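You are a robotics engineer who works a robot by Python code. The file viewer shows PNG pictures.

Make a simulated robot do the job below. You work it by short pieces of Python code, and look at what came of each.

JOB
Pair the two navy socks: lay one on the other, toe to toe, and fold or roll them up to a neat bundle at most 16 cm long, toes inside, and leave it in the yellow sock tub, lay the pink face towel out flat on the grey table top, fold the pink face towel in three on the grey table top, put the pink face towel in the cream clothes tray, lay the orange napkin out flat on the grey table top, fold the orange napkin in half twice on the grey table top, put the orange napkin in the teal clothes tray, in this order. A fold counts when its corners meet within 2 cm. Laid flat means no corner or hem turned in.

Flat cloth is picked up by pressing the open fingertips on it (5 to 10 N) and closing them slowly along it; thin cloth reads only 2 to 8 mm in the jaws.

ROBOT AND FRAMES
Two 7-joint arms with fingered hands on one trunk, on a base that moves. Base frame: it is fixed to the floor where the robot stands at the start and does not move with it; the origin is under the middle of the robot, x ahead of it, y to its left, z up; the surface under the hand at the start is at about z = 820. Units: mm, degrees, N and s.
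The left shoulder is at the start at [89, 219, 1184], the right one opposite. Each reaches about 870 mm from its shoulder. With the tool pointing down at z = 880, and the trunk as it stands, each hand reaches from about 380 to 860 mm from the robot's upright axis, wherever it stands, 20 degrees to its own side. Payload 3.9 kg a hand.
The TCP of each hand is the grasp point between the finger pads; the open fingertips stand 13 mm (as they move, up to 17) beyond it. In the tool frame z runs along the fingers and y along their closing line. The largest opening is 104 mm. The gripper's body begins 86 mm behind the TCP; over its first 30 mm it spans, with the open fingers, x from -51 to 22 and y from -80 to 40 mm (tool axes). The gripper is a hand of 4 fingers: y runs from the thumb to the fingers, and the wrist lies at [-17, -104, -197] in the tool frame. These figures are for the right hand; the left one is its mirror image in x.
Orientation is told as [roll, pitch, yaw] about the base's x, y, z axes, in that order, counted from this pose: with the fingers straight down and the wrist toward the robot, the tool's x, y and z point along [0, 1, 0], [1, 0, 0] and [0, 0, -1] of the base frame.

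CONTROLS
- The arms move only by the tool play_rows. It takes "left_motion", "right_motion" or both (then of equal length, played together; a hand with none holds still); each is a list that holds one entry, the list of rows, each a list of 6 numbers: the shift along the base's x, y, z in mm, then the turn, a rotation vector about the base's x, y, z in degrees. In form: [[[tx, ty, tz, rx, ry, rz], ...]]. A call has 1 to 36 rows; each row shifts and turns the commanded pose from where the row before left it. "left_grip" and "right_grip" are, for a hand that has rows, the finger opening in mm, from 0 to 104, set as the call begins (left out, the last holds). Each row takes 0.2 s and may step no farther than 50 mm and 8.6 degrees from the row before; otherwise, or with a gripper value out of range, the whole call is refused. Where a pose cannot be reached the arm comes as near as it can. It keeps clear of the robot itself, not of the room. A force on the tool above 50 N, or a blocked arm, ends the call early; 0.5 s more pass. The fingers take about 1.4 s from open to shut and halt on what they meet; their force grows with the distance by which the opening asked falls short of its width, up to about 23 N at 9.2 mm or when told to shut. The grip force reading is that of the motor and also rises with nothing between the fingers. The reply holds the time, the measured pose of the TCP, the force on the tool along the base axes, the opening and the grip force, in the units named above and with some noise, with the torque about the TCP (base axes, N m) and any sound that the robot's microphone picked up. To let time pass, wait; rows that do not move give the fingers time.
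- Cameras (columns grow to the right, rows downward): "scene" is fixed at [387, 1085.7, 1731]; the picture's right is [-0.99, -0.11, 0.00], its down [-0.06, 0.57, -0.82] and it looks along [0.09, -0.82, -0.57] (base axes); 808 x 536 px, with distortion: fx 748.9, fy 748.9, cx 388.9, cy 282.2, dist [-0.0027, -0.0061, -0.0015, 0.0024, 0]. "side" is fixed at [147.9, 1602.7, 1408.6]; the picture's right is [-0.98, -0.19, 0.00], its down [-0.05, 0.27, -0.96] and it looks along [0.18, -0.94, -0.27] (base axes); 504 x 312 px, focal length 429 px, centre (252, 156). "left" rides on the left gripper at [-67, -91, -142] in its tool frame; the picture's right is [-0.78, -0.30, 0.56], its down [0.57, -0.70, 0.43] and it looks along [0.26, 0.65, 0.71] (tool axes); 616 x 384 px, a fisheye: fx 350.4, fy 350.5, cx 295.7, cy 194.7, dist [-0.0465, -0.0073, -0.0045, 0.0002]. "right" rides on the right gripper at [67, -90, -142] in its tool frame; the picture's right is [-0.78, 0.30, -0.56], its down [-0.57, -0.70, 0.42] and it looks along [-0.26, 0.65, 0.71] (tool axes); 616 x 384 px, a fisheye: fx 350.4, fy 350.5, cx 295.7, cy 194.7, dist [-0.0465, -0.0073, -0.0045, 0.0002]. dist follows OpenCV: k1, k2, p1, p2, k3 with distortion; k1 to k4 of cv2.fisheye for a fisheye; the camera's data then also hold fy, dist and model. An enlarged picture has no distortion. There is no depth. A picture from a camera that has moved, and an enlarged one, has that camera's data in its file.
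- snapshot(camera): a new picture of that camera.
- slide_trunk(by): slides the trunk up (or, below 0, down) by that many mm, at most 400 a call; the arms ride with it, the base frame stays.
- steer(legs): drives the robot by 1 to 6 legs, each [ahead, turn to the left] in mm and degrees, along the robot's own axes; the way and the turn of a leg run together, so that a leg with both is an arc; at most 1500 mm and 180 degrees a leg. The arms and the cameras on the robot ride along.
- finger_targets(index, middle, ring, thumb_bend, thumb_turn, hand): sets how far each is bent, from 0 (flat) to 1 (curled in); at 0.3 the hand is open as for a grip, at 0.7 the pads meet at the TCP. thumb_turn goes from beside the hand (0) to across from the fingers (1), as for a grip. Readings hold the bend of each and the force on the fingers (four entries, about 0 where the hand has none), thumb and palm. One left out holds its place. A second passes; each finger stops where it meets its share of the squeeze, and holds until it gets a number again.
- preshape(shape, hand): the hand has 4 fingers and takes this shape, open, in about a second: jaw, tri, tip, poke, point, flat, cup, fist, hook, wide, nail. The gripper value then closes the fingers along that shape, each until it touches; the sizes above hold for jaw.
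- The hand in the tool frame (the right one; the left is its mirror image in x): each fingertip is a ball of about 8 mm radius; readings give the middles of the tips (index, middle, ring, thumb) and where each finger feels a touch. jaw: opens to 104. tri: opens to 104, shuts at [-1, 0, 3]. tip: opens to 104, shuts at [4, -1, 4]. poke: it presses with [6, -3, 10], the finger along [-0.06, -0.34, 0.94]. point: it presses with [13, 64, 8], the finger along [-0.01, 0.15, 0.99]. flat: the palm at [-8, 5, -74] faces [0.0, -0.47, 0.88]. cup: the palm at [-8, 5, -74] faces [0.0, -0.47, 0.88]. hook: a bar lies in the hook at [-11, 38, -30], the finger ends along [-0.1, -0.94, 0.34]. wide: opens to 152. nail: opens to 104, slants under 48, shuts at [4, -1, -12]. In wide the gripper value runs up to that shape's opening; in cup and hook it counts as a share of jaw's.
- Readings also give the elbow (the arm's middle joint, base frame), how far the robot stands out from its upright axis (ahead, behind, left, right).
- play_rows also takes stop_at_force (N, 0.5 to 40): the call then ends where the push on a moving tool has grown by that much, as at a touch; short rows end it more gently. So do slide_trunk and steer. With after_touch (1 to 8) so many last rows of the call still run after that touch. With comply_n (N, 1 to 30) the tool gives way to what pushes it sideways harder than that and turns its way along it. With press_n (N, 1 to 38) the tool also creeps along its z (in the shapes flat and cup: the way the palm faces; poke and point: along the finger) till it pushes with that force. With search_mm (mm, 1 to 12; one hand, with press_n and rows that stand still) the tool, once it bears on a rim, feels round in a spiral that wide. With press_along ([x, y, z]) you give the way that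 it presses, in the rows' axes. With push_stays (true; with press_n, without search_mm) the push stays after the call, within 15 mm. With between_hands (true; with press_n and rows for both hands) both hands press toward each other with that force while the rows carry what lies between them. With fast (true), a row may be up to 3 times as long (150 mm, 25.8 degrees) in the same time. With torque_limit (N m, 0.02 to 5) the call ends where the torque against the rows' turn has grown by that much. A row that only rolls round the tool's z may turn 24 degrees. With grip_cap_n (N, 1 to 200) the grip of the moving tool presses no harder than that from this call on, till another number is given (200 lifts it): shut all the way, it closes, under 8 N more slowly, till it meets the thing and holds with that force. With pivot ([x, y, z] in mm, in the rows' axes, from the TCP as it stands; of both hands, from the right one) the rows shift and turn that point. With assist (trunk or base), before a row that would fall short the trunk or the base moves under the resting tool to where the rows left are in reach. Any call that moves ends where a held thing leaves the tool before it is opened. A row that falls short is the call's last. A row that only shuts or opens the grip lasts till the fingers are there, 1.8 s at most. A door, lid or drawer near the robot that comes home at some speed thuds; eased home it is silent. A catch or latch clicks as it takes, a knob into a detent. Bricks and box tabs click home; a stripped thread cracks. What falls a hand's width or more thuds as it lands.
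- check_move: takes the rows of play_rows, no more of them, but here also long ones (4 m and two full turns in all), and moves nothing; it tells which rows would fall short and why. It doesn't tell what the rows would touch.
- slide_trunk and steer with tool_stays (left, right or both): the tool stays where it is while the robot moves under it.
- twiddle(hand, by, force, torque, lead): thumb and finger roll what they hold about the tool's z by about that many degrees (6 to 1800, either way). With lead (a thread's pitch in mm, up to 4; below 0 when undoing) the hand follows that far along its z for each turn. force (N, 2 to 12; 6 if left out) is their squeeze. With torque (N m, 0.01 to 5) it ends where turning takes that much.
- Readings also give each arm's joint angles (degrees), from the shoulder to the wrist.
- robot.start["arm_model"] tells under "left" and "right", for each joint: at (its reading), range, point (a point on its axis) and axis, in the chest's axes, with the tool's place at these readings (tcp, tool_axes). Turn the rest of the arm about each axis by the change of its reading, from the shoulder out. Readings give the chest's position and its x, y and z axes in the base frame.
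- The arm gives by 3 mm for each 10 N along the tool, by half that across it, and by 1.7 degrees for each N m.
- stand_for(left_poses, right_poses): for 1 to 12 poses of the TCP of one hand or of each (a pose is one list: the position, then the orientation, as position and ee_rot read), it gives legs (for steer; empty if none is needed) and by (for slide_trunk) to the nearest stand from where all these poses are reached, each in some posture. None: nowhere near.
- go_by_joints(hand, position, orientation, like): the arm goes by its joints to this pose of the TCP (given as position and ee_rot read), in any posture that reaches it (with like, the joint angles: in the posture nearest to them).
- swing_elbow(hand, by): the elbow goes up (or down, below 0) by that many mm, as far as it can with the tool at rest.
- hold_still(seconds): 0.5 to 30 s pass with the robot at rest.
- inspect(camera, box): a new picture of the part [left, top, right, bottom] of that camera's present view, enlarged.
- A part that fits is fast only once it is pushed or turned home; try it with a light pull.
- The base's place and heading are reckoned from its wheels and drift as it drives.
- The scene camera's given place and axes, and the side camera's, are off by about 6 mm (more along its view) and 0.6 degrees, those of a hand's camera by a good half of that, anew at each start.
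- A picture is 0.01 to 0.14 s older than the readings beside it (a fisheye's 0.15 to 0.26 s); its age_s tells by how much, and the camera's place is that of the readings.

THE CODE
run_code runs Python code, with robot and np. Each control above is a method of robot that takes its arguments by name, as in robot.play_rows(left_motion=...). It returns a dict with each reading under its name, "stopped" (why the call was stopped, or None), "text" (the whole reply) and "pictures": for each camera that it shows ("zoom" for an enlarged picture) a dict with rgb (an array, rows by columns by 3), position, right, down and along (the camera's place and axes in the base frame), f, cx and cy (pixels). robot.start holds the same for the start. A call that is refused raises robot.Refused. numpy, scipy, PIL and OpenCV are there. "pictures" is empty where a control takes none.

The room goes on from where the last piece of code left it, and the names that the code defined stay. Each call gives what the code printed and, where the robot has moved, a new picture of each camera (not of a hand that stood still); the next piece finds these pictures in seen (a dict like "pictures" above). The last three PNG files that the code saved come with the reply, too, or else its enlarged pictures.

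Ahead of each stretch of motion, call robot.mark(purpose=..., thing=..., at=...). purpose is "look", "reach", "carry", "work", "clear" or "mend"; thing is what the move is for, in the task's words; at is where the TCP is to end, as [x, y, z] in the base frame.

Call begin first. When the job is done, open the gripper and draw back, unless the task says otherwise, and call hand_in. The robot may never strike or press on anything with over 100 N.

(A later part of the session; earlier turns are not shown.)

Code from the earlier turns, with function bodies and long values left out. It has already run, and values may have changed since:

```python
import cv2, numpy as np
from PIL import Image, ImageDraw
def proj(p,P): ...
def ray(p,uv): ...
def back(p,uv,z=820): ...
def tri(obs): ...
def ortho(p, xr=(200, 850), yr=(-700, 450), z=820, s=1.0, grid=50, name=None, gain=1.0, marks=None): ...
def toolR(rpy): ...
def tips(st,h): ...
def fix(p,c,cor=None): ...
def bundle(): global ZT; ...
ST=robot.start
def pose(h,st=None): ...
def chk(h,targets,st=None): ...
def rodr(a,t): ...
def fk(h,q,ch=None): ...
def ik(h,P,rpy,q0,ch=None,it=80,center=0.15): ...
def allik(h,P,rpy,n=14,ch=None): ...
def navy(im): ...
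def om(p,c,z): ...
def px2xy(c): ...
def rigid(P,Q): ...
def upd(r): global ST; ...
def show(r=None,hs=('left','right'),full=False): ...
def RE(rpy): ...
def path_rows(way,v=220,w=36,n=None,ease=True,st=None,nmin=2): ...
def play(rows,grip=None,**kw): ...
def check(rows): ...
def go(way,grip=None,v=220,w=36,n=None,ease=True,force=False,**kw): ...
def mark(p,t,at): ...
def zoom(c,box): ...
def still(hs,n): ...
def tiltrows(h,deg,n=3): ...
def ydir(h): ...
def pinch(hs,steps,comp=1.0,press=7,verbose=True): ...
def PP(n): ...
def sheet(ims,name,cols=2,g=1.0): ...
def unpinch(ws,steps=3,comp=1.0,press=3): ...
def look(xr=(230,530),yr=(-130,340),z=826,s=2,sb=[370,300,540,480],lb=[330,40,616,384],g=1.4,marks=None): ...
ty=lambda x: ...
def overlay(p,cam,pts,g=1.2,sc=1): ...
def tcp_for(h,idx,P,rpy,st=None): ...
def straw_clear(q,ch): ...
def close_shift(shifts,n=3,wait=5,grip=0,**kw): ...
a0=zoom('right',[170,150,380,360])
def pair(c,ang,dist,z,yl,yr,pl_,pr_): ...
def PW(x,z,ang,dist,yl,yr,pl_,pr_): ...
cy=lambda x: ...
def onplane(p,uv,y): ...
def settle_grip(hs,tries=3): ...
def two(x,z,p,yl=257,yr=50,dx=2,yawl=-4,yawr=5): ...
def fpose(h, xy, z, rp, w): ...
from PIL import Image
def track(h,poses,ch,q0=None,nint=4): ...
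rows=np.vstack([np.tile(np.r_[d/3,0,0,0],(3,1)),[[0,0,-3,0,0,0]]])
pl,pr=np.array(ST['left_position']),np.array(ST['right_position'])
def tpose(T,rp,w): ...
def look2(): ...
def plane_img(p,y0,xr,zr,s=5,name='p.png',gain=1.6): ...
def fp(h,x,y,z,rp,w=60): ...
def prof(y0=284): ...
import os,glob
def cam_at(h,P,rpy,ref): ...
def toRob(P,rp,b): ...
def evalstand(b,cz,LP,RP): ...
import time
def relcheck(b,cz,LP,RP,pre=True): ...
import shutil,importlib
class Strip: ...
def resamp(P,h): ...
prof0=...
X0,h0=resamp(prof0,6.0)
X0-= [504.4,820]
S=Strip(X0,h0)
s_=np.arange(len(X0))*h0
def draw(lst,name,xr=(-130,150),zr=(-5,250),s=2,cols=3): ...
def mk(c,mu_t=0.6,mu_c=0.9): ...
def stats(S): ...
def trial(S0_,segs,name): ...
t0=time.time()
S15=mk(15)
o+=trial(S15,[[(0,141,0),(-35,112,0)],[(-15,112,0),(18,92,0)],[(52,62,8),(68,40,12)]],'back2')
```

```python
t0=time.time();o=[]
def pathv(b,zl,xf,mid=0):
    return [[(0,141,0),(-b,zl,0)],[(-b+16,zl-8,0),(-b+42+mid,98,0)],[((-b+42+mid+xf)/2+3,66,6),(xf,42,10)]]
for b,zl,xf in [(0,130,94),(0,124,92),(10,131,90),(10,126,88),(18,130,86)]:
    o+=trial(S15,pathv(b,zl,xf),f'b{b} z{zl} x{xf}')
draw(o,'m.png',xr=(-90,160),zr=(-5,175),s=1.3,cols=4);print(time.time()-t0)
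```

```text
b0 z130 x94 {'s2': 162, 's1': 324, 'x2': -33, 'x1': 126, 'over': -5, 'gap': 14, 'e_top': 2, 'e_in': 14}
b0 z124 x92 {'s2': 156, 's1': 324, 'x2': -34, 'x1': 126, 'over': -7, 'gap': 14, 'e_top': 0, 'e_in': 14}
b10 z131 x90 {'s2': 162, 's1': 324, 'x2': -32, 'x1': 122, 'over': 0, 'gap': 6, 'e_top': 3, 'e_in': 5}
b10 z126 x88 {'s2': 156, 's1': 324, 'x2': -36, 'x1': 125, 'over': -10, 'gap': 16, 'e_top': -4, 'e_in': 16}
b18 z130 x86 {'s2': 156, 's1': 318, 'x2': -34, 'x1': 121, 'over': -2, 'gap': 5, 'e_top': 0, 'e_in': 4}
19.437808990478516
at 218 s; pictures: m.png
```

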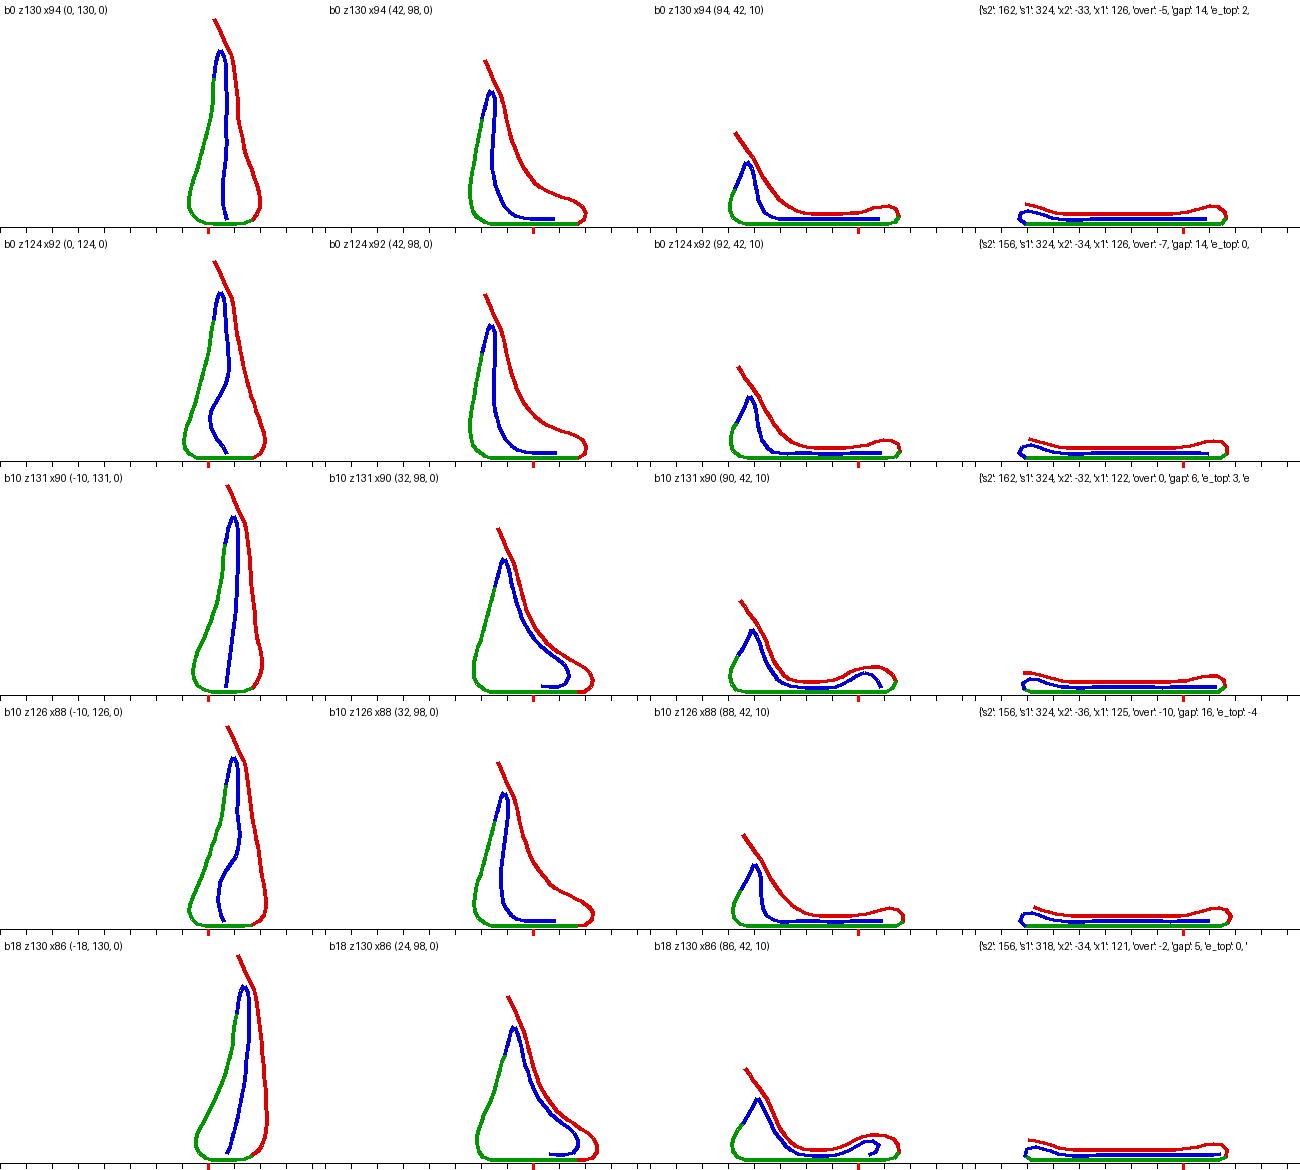

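```python
def run2(S,T,path=None):
    n=int(T/S.dt);X=S.X;V=S.V;h=S.h;N=len(X);dt=S.dt
    for it in range(n):
        if it%20==0:S.pairs()
        E=X[1:]-X[:-1];l=np.sqrt((E*E).sum(1));t=E/l[:,None];F=np.zeros_like(X);F[:,1]=-h*S.g
        f=(S.EA*(l/h-1)+600*((V[1:]-V[:-1])*t).sum(1))[:,None]*t;F[:-1]+=f;F[1:]-=f
        ang=np.arctan2(t[:-1,0]*t[1:,1]-t[:-1,1]*t[1:,0],(t[:-1]*t[1:]).sum(1));Mo=np.r_[0,S.EI*(ang-S.a0)/h,0]
        nr=np.stack([-t[:,1],t[:,0]],1);q=((Mo[1:]-Mo[:-1])/l)[:,None]*nr;F[1:]+=q;F[:-1]-=q
        pen=np.maximum(S.th/2-X[:,1],0);Nn=S.k*pen;F[:,1]+=Nn-(pen>0)*2000*V[:,1]
        F[:,0]-=V[:,0]*np.minimum(S.mu_t*Nn/(np.abs(V[:,0])+1e-6),0.6*h/dt)
        I,J=S.I,S.J
        if len(I):
            u=np.clip(((X[I]-X[J])*t[J]).sum(1)/l[J],0,1)[:,None];d=X[I]-X[J]-E[J]*u;dn=np.sqrt((d*d).sum(1))+1e-9;a=dn<S.th
            if a.any():
                I=I[a];J=J[a];u=u[a];nn=d[a]/dn[a,None];Nn=0.3*S.k*(S.th-dn[a]);vr=V[I]-V[J]*(1-u)-V[J+1]*u;vn=(vr*nn).sum(1);vt=vr-vn[:,None]*nn;vm=np.sqrt((vt*vt).sum(1))+1e-6
                f=(Nn-300*vn)[:,None]*nn-vt*np.minimum(S.mu_c*Nn/vm,0.1*h/dt)[:,None]
                for k in(0,1):F[:,k]+=np.bincount(I,f[:,k],N)-np.bincount(J,f[:,k]*(1-u[:,0]),N)-np.bincount(J+1,f[:,k]*u[:,0],N)
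        V+=dt*(F/h-12*V)
        if S.pin is not None:
            P=path((it+1)/n) if path else S.P;S.P=P;a=np.radians(P[2]);Rm=np.array([[np.cos(a),np.sin(a)],[-np.sin(a),np.cos(a)]])
            V[S.pin]=(S.loc@Rm.T+P[:2]-X[S.pin])/dt
        X+=dt*V
Strip.run=run2
E=np.diff(X0,axis=0);t=E/np.linalg.norm(E,axis=1)[:,None];a00=np.arctan2(t[:-1,0]*t[1:,1]-t[:-1,1]*t[1:,0],(t[:-1]*t[1:]).sum(1))
Strip.a0=np.where(s_[1:-1]>405,a00*1.5,0)+np.where(abs(s_[1:-1]-184)<30,a00*0.0,0)
t0=time.time();o=[]
SA=mk(13,0.5,0.9);SB=mk(18,0.6,0.9)
PA=[[(0,141,0),(0,131,0)],[(20,126,0),(45,108,0)],[(76,72,6),(96,42,10)]]
PB=[[(0,141,0),(0,131,0)],[(16,122,0),(42,98,0)],[(72,66,6),(96,42,10)]]
PC=[[(0,141,0),(6,133,0)],[(30,124,0),(52,104,0)],[(78,70,6),(98,42,10)]]
for nm,P_ in (('A',PA),('B',PB),('C',PC)):
    for sn,S_ in (('c13',SA),('c18',SB)): o+=trial(S_,P_,nm+sn)
draw(o,'m.png',xr=(-90,160),zr=(-5,175),s=1.2,cols=4);print(time.time()-t0)
```

```text
Ac13 {'s2': 162, 's1': 330, 'x2': -29, 'x1': 129, 'over': 1, 'gap': 15, 'e_top': 10, 'e_in': 13}
Ac18 {'s2': 162, 's1': 330, 'x2': -31, 'x1': 127, 'over': -4, 'gap': 16, 'e_top': 3, 'e_in': 15}
Bc13 {'s2': 162, 's1': 324, 'x2': -30, 'x1': 126, 'over': 2, 'gap': 8, 'e_top': 7, 'e_in': 6}
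Bc18 {'s2': 162, 's1': 324, 'x2': -32, 'x1': 123, 'over': -3, 'gap': 8, 'e_top': 0, 'e_in': 8}
Cc13 {'s2': 162, 's1': 330, 'x2': -28, 'x1': 132, 'over': 0, 'gap': 18, 'e_top': 12, 'e_in': 15}
Cc18 {'s2': 162, 's1': 330, 'x2': -30, 'x1': 128, 'over': -4, 'gap': 16, 'e_top': 3, 'e_in': 16}
22.391119718551636
at 218 s; pictures: m.png
```

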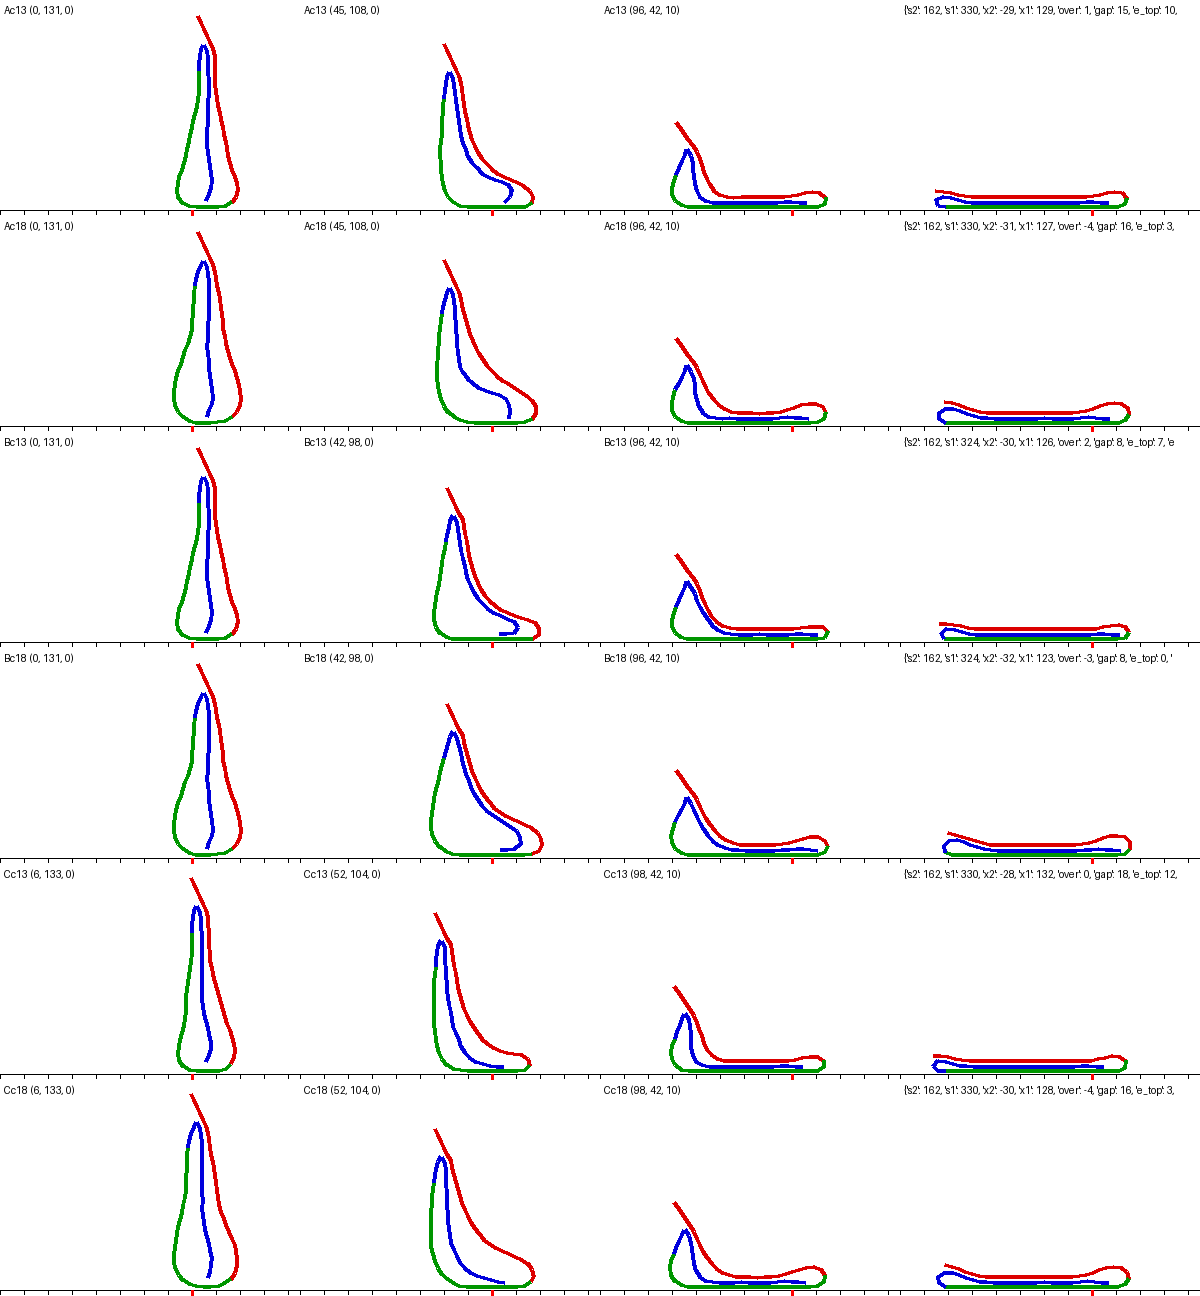

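```python
mark('carry','pink face towel',[629,-358,1029])
r=upd(robot.steer(legs=[[0,-50],[175,0]])); show(full=True); print(ST['robot x, y, heading'],ST['chest position'],ST['stands out']); print(r['text'][:300])
```

```text
t 221.5 stopped: None
  left [632.7, -361.9, 1026.5] [0.1, 2.5, -54.3] F [-0.4, -1.5, 0.0] w 1.5 gf 22.9 ff [0.1, 0.0, 0.1, 0.0, 0.1, 0.0]
     q [26.1, 91.5, -28.3, 138.1, 60.2, -64.8, 58.0] elbow [591.9, 82.7, 1228.2] tips [[-7.8, 11.2, 4.7], [10.9, 9.4, 3.9], [30.4, 3.0, 1.9], [-1.6, -7.9, 1.5]]
  right [480.8, -488.3, 1026.7] [0.1, 2.1, -46.7] F [2.0, 0.1, -1.2] w 3.7 gf 23.3 ff [0.0, 0.0, 0.0, 0.0, 0.0, 0.0]
     q [46.9, 14.5, -48.7, 115.4, 17.3, -111.0, 64.8] elbow [130.7, -524.1, 1031.7] tips [[8.1, 10.7, 4.7], [-11.2, 10.3, 4.1], [-30.3, 3.9, -0.5], [-2.0, -7.1, 1.8]]
[110.0, -135.1, -49.8] [116.5, -140.6, 1212.3] [562.0, 239.0, 575.0, 313.0]
clock: 221.5
left_position: [632.7, -361.9, 1026.5]
left_ee_rot: [0.1, 2.5, -54.3]
left_contact_force: [-0.4, -1.5, 0.0]
left_torque: [0.04, 0.07, 0.02]
left_width: 1.5
left_gripper_force: 22.9
left_shape: jaw
left_bend: [0.66, 0.69, 0.71, 0.7, 1.0]
left_finger forces: [0.1, 0.0, 0.1, 0.0, 0.1, 0.0]
at 222 s; pictures: scene, right, left, side
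```

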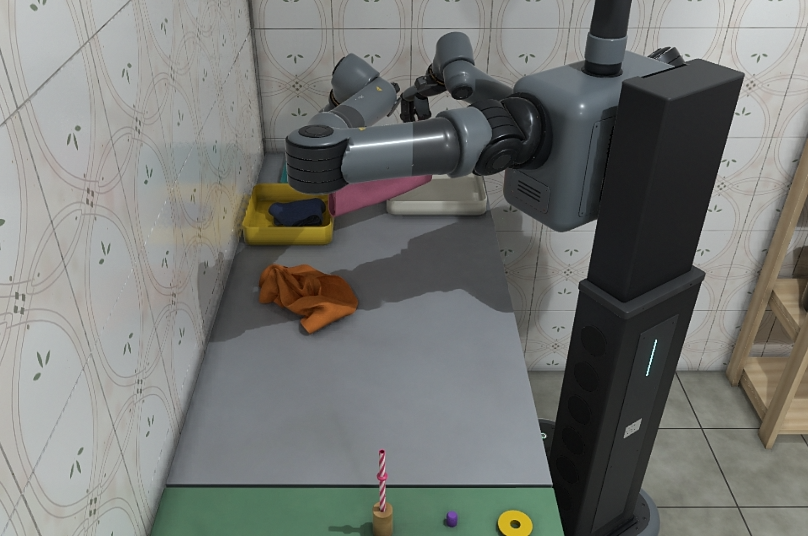

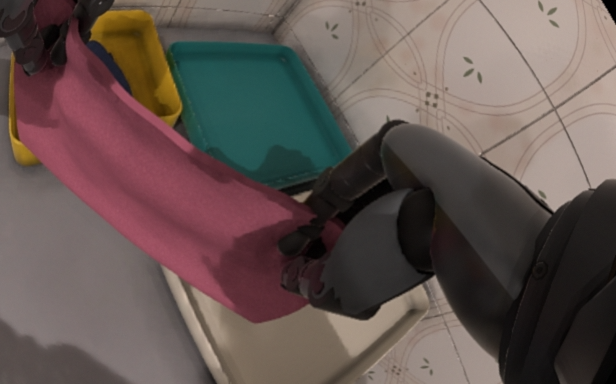

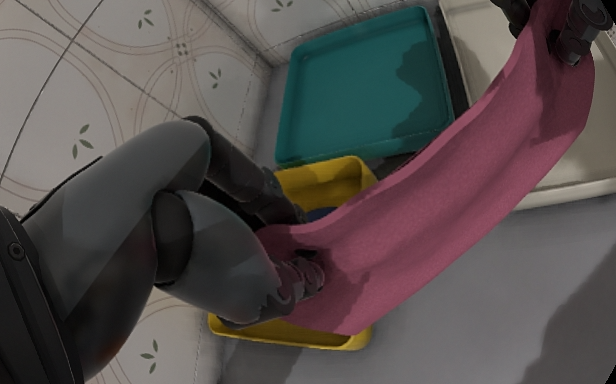

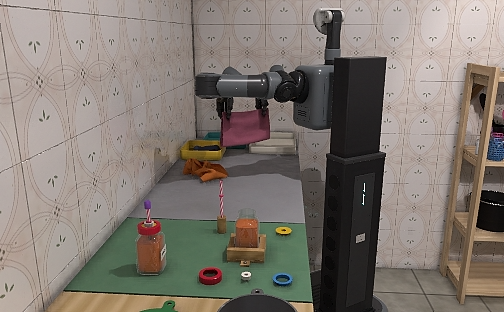

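```python
L=fix(robot.snapshot(camera='left')['pictures']['left'],'left'); Rr=fix(robot.snapshot(camera='right')['pictures']['right'],'right')
c=zoom('right',[230,170,370,320]); d=zoom('left',[230,170,370,320]); e=zoom('side',[205,85,285,160])
sheet([c['rgb'],d['rgb']],'s1.png',cols=2,g=1.5)
Image.fromarray(e['rgb']).resize((1008,624)).save('b.png')
ortho(L,(280,900),(-850,-280),860,1.2,name='ol.png',gain=1.5); ortho(Rr,(280,900),(-850,-280),860,1.2,name='or.png',gain=1.4)
sheet([np.array(Image.open('ol.png').convert('RGB')),np.array(Image.open('or.png').convert('RGB'))],'s2.png',cols=2)
```

```text
at 224 s; pictures: ol.png, or.png, s2.png
```

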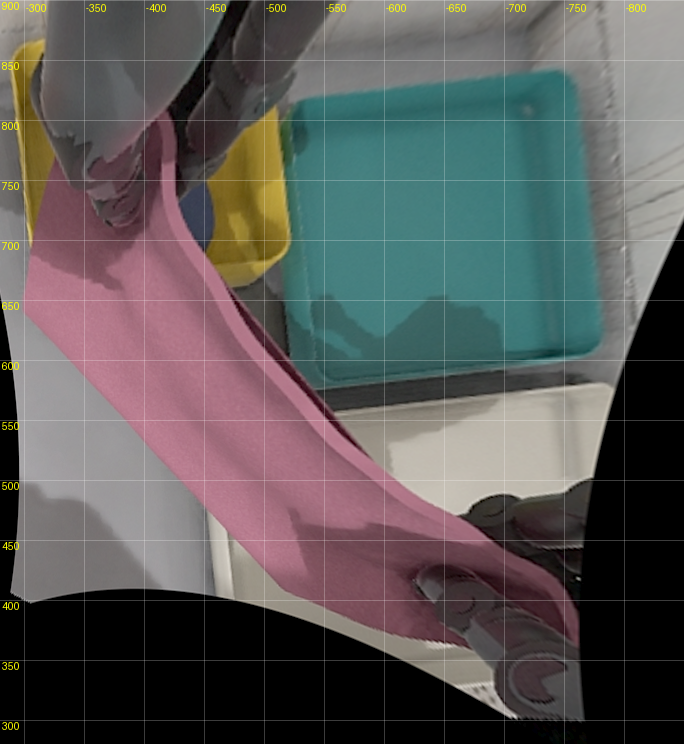

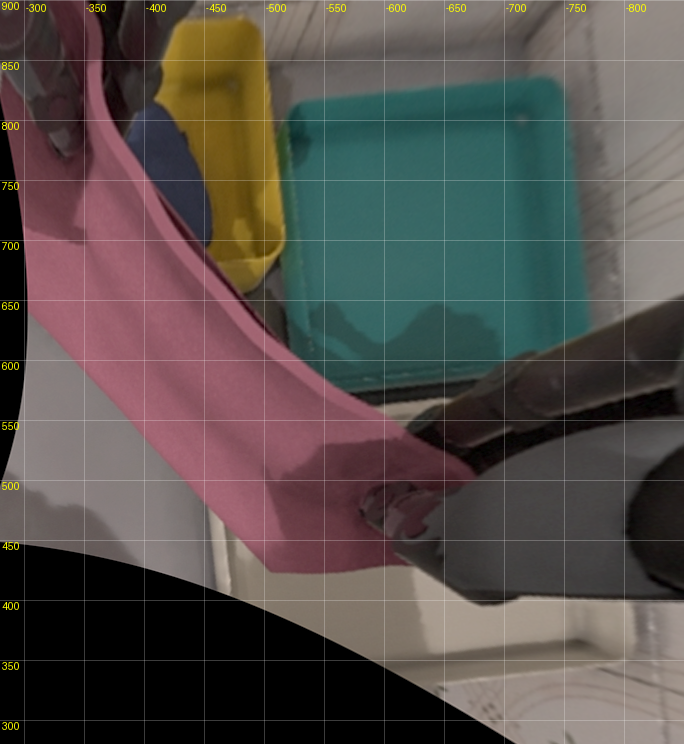

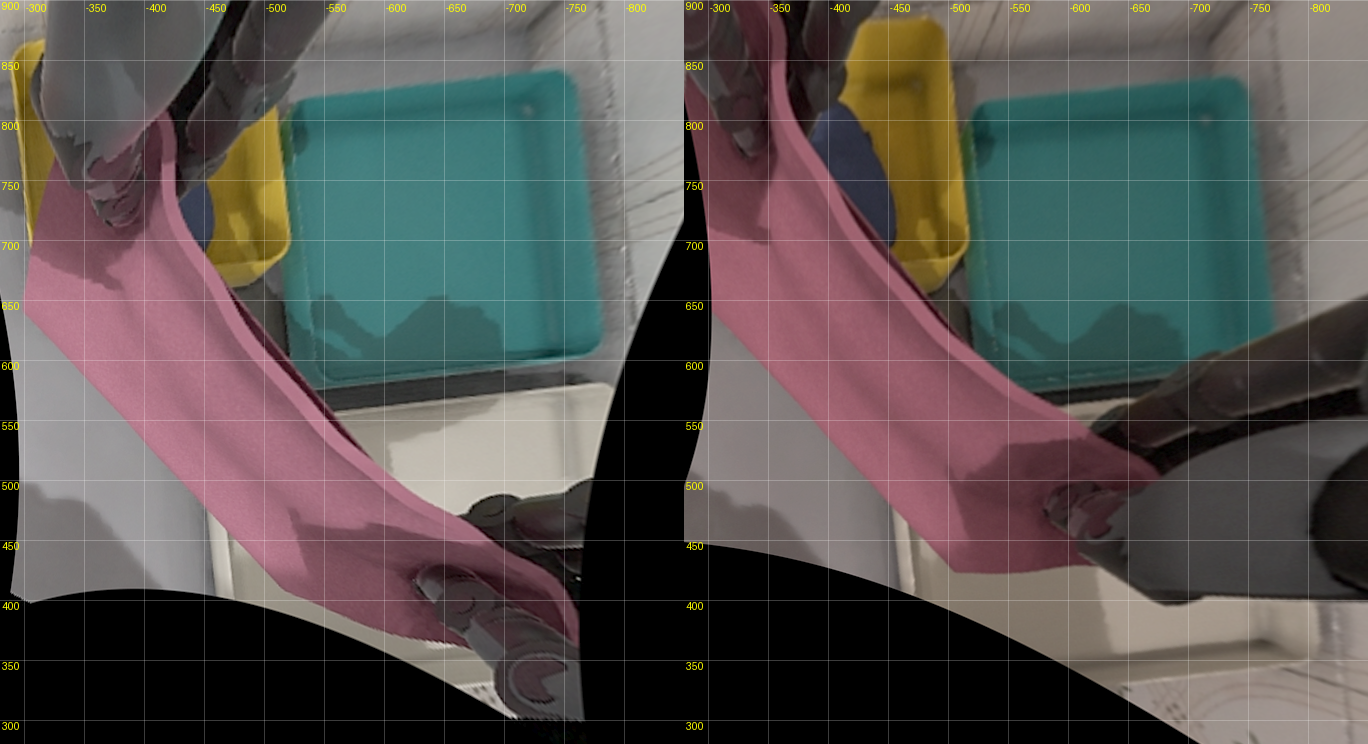

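```python
upd(robot.snapshot(camera='side')); show()
TC=np.array([445.,-638.]);TU=np.array([np.cos(np.radians(6)),np.sin(np.radians(6))]);TV=np.array([-TU[1],TU[0]])
pl,pr=np.array(ST['left_position']),np.array(ST['right_position']);Dh=np.linalg.norm((pl-pr)[:2]);c0=(pl+pr)[:2]/2;a0=np.degrees(np.arctan2(*(pl-pr)[1::-1]))-90
print(Dh,c0,a0)
def both(c,ang,z,pitch,yl=-4,yr=-3,rollr=-6,D=197):
    v=np.array([-np.sin(np.radians(ang)),np.cos(np.radians(ang))])
    return (np.r_[c+v*D/2,z],(0,pitch,ang+yl)),(np.r_[c-v*D/2,z],(rollr,pitch,ang+yr))
def ways(lst): return {'left':[x[0] for x in lst],'right':[x[1] for x in lst]}
c1=TC-50*TU+5*TV
lst=[both(c0+(c1-c0)*s,a0+(6-a0)*s,1027-27*s**3,2-5*s,yr=3-6*s,rollr=-6*s) for s in (0.25,0.5,0.75,1)]
rows=path_rows(ways(lst),v=160,w=28);print(len(rows['left']),check(rows))
```

```text
Traceback (most recent call last):
  File "code130", line 1, in <module>
    upd(robot.snapshot(camera='side')); show()
                                        ~~~~^^
  File "code12", line 10, in show
    print('t',r['clock'],'stopped:',r['stopped'])
              ~^^^^^^^^^
KeyError: 'clock'
at 226 s; pictures: none, as the robot has not moved
```

```python
upd(robot.hold_still(seconds=0.5)); show(); print(ST['robot x, y, heading'],ST['chest position'])
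TC=np.array([445.,-638.]);TU=np.array([np.cos(np.radians(6)),np.sin(np.radians(6))]);TV=np.array([-TU[1],TU[0]])
pl,pr=np.array(ST['left_position']),np.array(ST['right_position']);Dh=np.linalg.norm((pl-pr)[:2]);c0=(pl+pr)[:2]/2;a0=np.degrees(np.arctan2(*(pl-pr)[1::-1]))-90
print(Dh,c0,a0)
def both(c,ang,z,pitch,yl=-4,yr=-3,rollr=-6,D=197):
    v=np.array([-np.sin(np.radians(ang)),np.cos(np.radians(ang))])
    return (np.r_[c+v*D/2,z],(0,pitch,ang+yl)),(np.r_[c-v*D/2,z],(rollr,pitch,ang+yr))
def ways(lst): return {'left':[x[0] for x in lst],'right':[x[1] for x in lst]}
c1=TC-50*TU+5*TV
lst=[both(c0+(c1-c0)*s,a0+(6-a0)*s,1027-27*s**3,2-5*s,yr=3-6*s,rollr=-6*s) for s in (0.25,0.5,0.75,1)]
rows=path_rows(ways(lst),v=160,w=28);print(len(rows['left']),check(rows))
```

```text
t 226.1 stopped: None
  left [628.3, -359.4, 1029.9] [0.2, 2.1, -54.3] F [-0.9, -0.2, -0.6] w 1.5 gf 22.5 ff [0.0, 0.1, 0.0, 0.1, 0.0, 0.0]
  right [478.3, -483.6, 1029.3] [0.0, 1.7, -46.7] F [1.3, 1.3, -0.8] w 3.7 gf 23.3 ff [0.0, 0.1, 0.0, 0.0, 0.0, 0.0]
[110.2, -135.3, -49.8] [112.9, -135.2, 1211.6]
194.7450641223032 [ 553.3 -421.5] -50.37524339075707
13 (True, 'every row is in reach\nleft fingertips at the last pose, as now bent (base frame): [[396.0, -547.0, 995.0], [393.0, -528.0, 996.0], [386.0, -509.0, 999.0], [377.0, -541.0, 997.0]]\nright fingertips at the last pose, as now bent (base frame): [[414.0, -728.0, 996.0], [416.0, -747.0, 998.0], [410.0, -766.0, 1004.0], [397.0, -739.0, 999.0]]')
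at 226 s; pictures: scene, right, left, side
```

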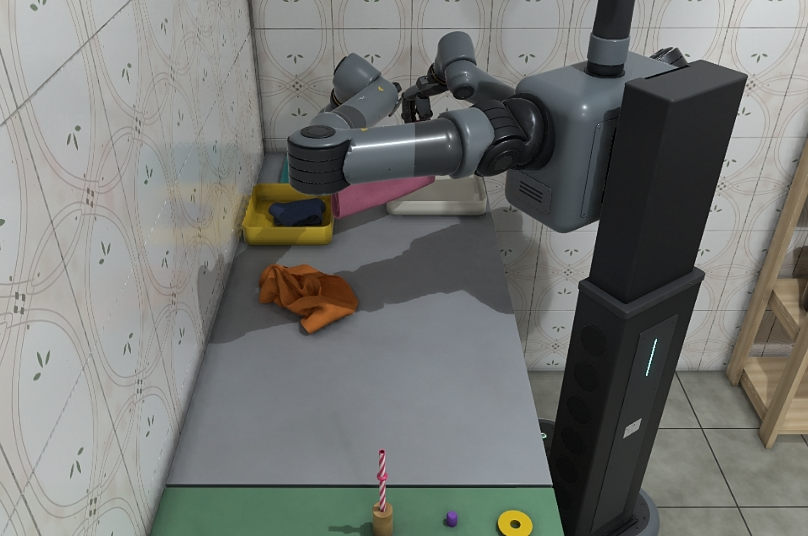

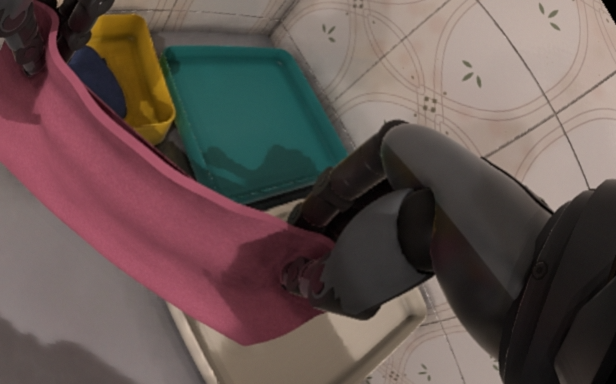

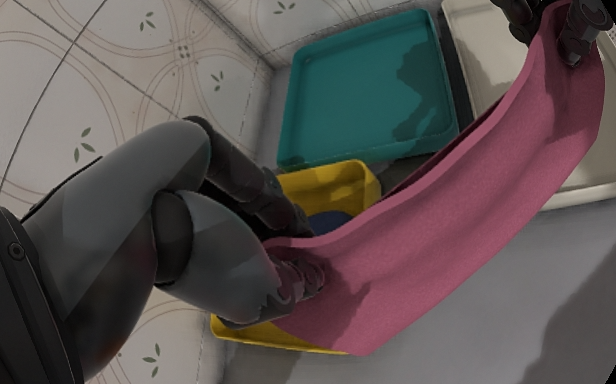

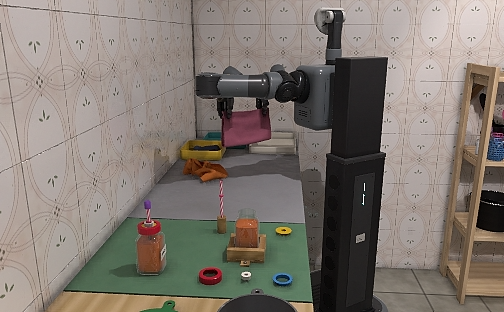

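```python
mark('carry','pink face towel',[385,-541,1000])
lst=[both(c0+(c1-c0)*s,a0+(6-a0)*s,1029-29*s**3,2-5*s,yr=3-6*s,rollr=-6*s,D=195) for s in (0.25,0.5,0.75,1)]
go(ways(lst),v=130,w=22); show(full=True)
a=zoom('scene',[370,90,510,230]); Image.fromarray(a['rgb']).save('a.png')
b=zoom('side',[230,90,320,165]); Image.fromarray(b['rgb']).resize((1008,624)).save('b.png')
```

```text
t 230.1 stopped: None
  left [383.6, -540.7, 999.9] [0.0, -3.0, 1.7] F [-0.1, -0.6, -1.1] w 0.8 gf 22.7 ff [0.0, 0.1, 0.0, 0.0, 0.0, 0.0]
     q [92.7, 23.4, -85.4, 107.0, 72.2, -112.8, 151.2] elbow [522.3, -287.4, 1249.0] tips [[-7.9, 10.3, 4.1], [10.3, 9.9, 4.4], [30.0, 1.8, 0.7], [0.7, -7.1, 2.0]]
  right [404.6, -735.1, 999.9] [-5.9, -3.0, 3.0] F [-0.8, 0.7, 0.2] w 3.1 gf 23.0 ff [0.1, 0.0, 0.1, 0.1, 0.1, 0.1]
     q [38.8, 41.8, -22.5, 99.9, 62.1, -74.9, -15.7] elbow [-5.7, -590.1, 1065.0] tips [[8.7, 11.1, 3.9], [-11.2, 10.1, 4.1], [-30.3, 3.9, -0.5], [1.0, -6.6, 1.4]]
at 231 s; pictures: scene, right, left, side, a.png, b.png
```

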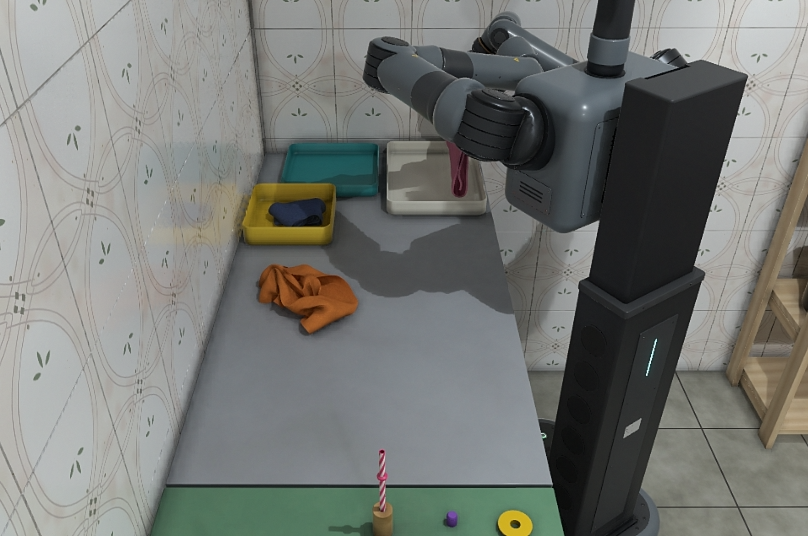

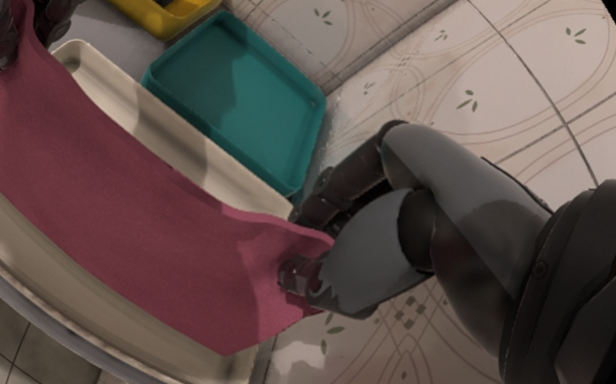

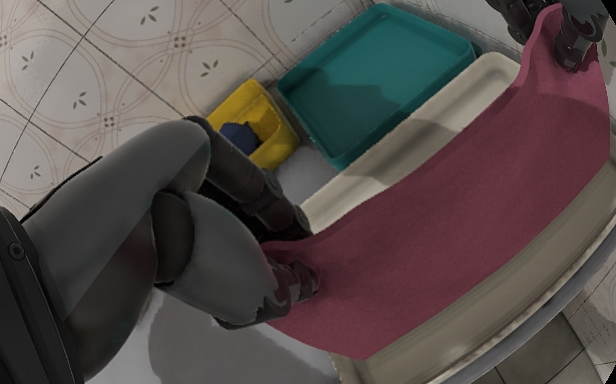

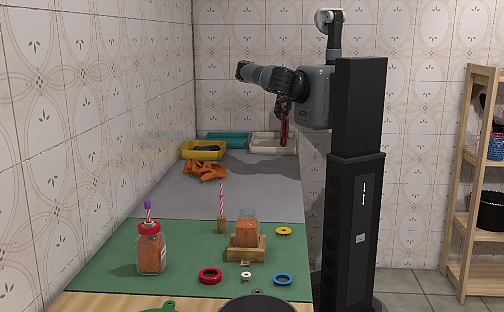

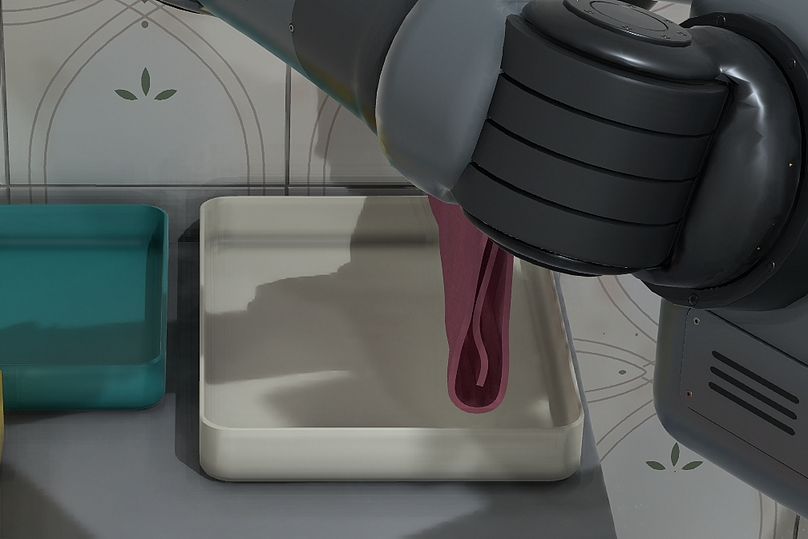

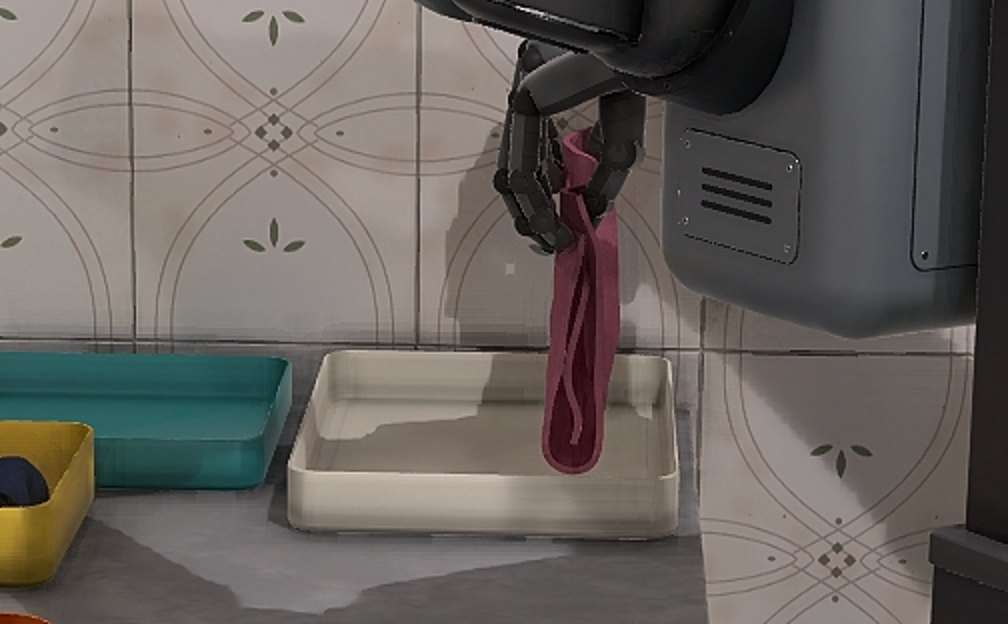

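```python
def plane_uv(p,v0,ur,zr,s=4,gain=1.6,C=TC,U=TU,V_=TV):
    us=np.arange(ur[1],ur[0],-1/s); zs=np.arange(zr[1],zr[0],-1/s)
    A,Z=np.meshgrid(us,zs); XY=C+A[...,None]*U+v0*V_
    uv=np.array(proj(p,np.concatenate([XY,Z[...,None]],-1).reshape(-1,3))).reshape(len(zs),len(us),2).astype(np.float32)
    im=np.clip(cv2.remap(p['rgb'],uv[...,0],uv[...,1],cv2.INTER_CUBIC).astype(float)*gain,0,255).astype(np.uint8)
    I=Image.fromarray(im);D=ImageDraw.Draw(I)
    for x in range(int(np.ceil(ur[0]/20)*20),int(ur[1]),20):
        u=(ur[1]-x)*s; D.line([(u,0),(u,8)],fill=(255,255,0)); D.line([(u,im.shape[0]-8),(u,im.shape[0])],fill=(255,255,0)); D.text((u+2,im.shape[0]-20),str(x),fill=(255,255,0))
    for z in range(int(np.ceil(zr[0]/10)*10),int(zr[1]),10):
        v=(zr[1]-z)*s; D.line([(0,v),(8,v)],fill=(255,255,0)); D.text((10,v-5),str(z),fill=(255,255,0))
    return np.array(I)
A=fix(zoom('scene',[425,130,495,220]),'scene');B=fix(zoom('side',[262,100,306,156]),'side')
Image.fromarray(np.hstack([plane_uv(A,135,(-125,10),(820,1045),4,2),plane_uv(B,135,(-125,10),(820,1045),4,2)])).save('p.png')
L=fix(robot.snapshot(camera='left')['pictures']['left'],'left'); Rr=fix(robot.snapshot(camera='right')['pictures']['right'],'right')
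ortho(L,(280,620),(-850,-430),860,1.6,name='ol.png',gain=1.6); ortho(Rr,(280,620),(-850,-430),860,1.6,name='or.png',gain=1.5)
sheet([np.array(Image.open('ol.png').convert('RGB')),np.array(Image.open('or.png').convert('RGB'))],'s2.png',cols=2)
os.remove('ol.png');os.remove('or.png')
```

```text
at 231 s; pictures: p.png, s2.png
```

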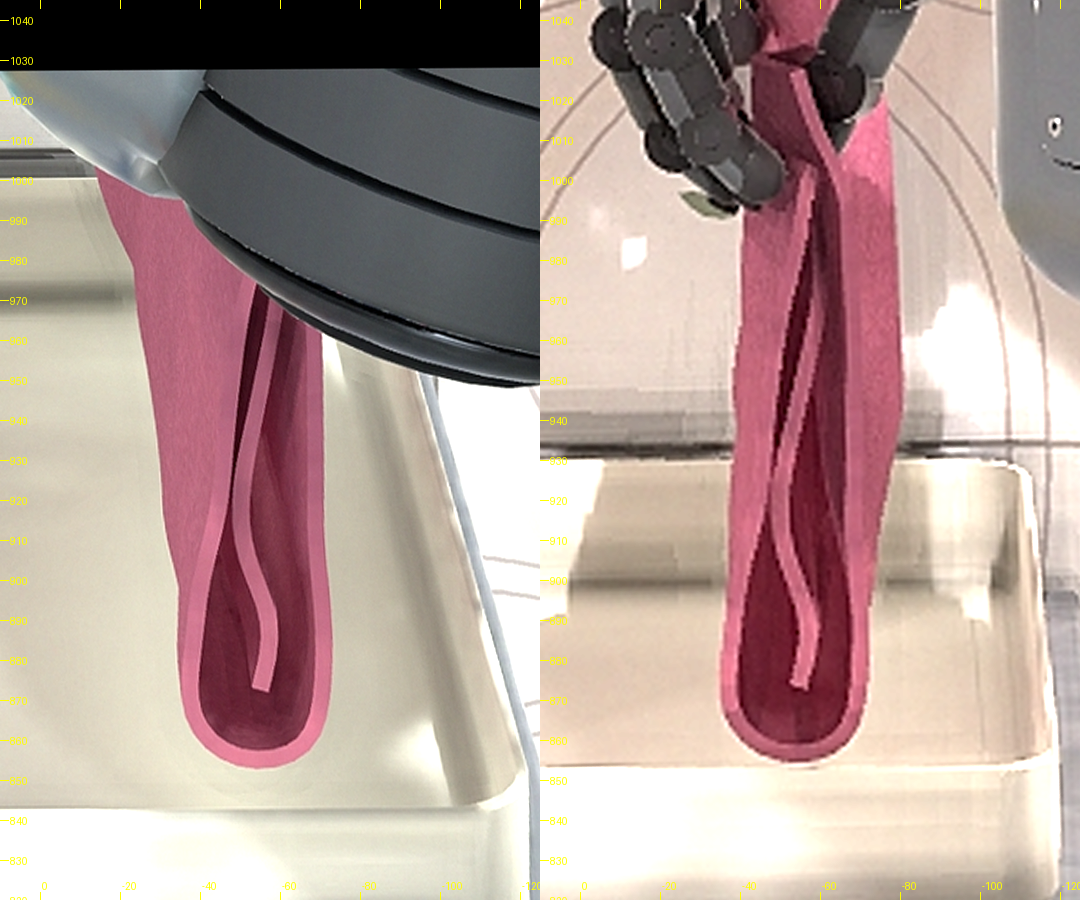

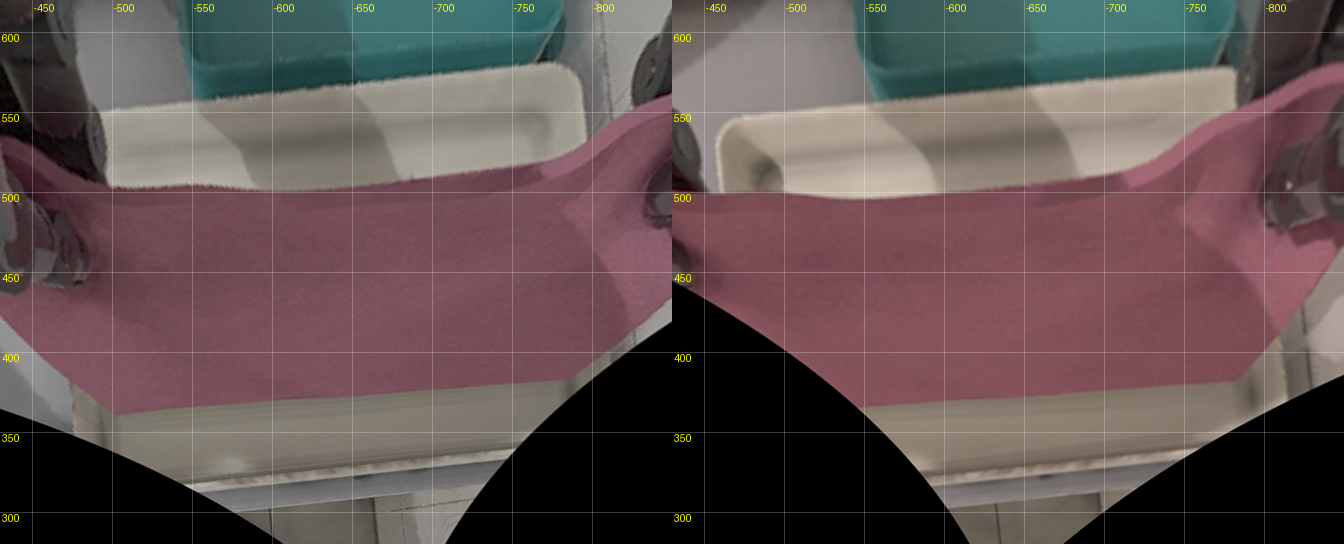

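```python
def tp(u,z,p,v=5,**k): return both(TC+u*TU+v*TV,6,z,p,D=195,**k)
mark('carry','pink face towel',[474,-532,866])
lst=[tp(-62,980,-3),tp(-63,968,-3),tp(-62,958,-2),tp(-41,950,0),tp(-13,928,3),tp(17,895,7),tp(40,866,10)]
go(ways(lst),v=75); show(full=True)
def tray_look(zr=(820,900)):
    A=fix(zoom('scene',[380,150,495,222]),'scene');B=fix(zoom('side',[243,125,302,160]),'side')
    Image.fromarray(np.vstack([plane_uv(A,135,(-125,125),zr,5,2),plane_uv(B,135,(-125,125),zr,5,2)])).save('p.png')
    L=fix(robot.snapshot(camera='left')['pictures']['left'],'left'); Rr=fix(robot.snapshot(camera='right')['pictures']['right'],'right')
    return A,B,L,Rr
A,B,L,Rr=tray_look()
```

```text
t 234.7 stopped: None
  left [475.6, -531.9, 867.1] [0.0, 10.0, 2.2] F [0.0, -1.4, 0.1] w 0.6 gf 23.3 ff [0.0, 0.0, 0.0, 0.0, 0.0, 0.0]
     q [86.7, 34.6, -101.2, 103.4, 67.3, -82.9, 144.0] elbow [568.2, -241.0, 1223.7] tips [[-7.9, 10.3, 4.1], [10.3, 9.9, 4.4], [30.0, 1.8, 0.7], [1.5, -7.7, 1.8]]
  right [494.8, -726.8, 865.7] [-6.1, 9.7, 3.0] F [-0.3, 0.5, 0.0] w 1.7 gf 23.7 ff [0.0, 0.1, 0.0, 0.0, 0.0, 0.0]
     q [52.2, 23.4, -40.4, 65.9, 52.5, -67.5, -18.9] elbow [110.8, -567.2, 1069.3] tips [[8.7, 11.1, 3.9], [-11.3, 9.3, 4.0], [-30.0, 2.1, -0.4], [0.8, -6.8, 1.9]]
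at 235 s; pictures: scene, right, left, side, p.png
```

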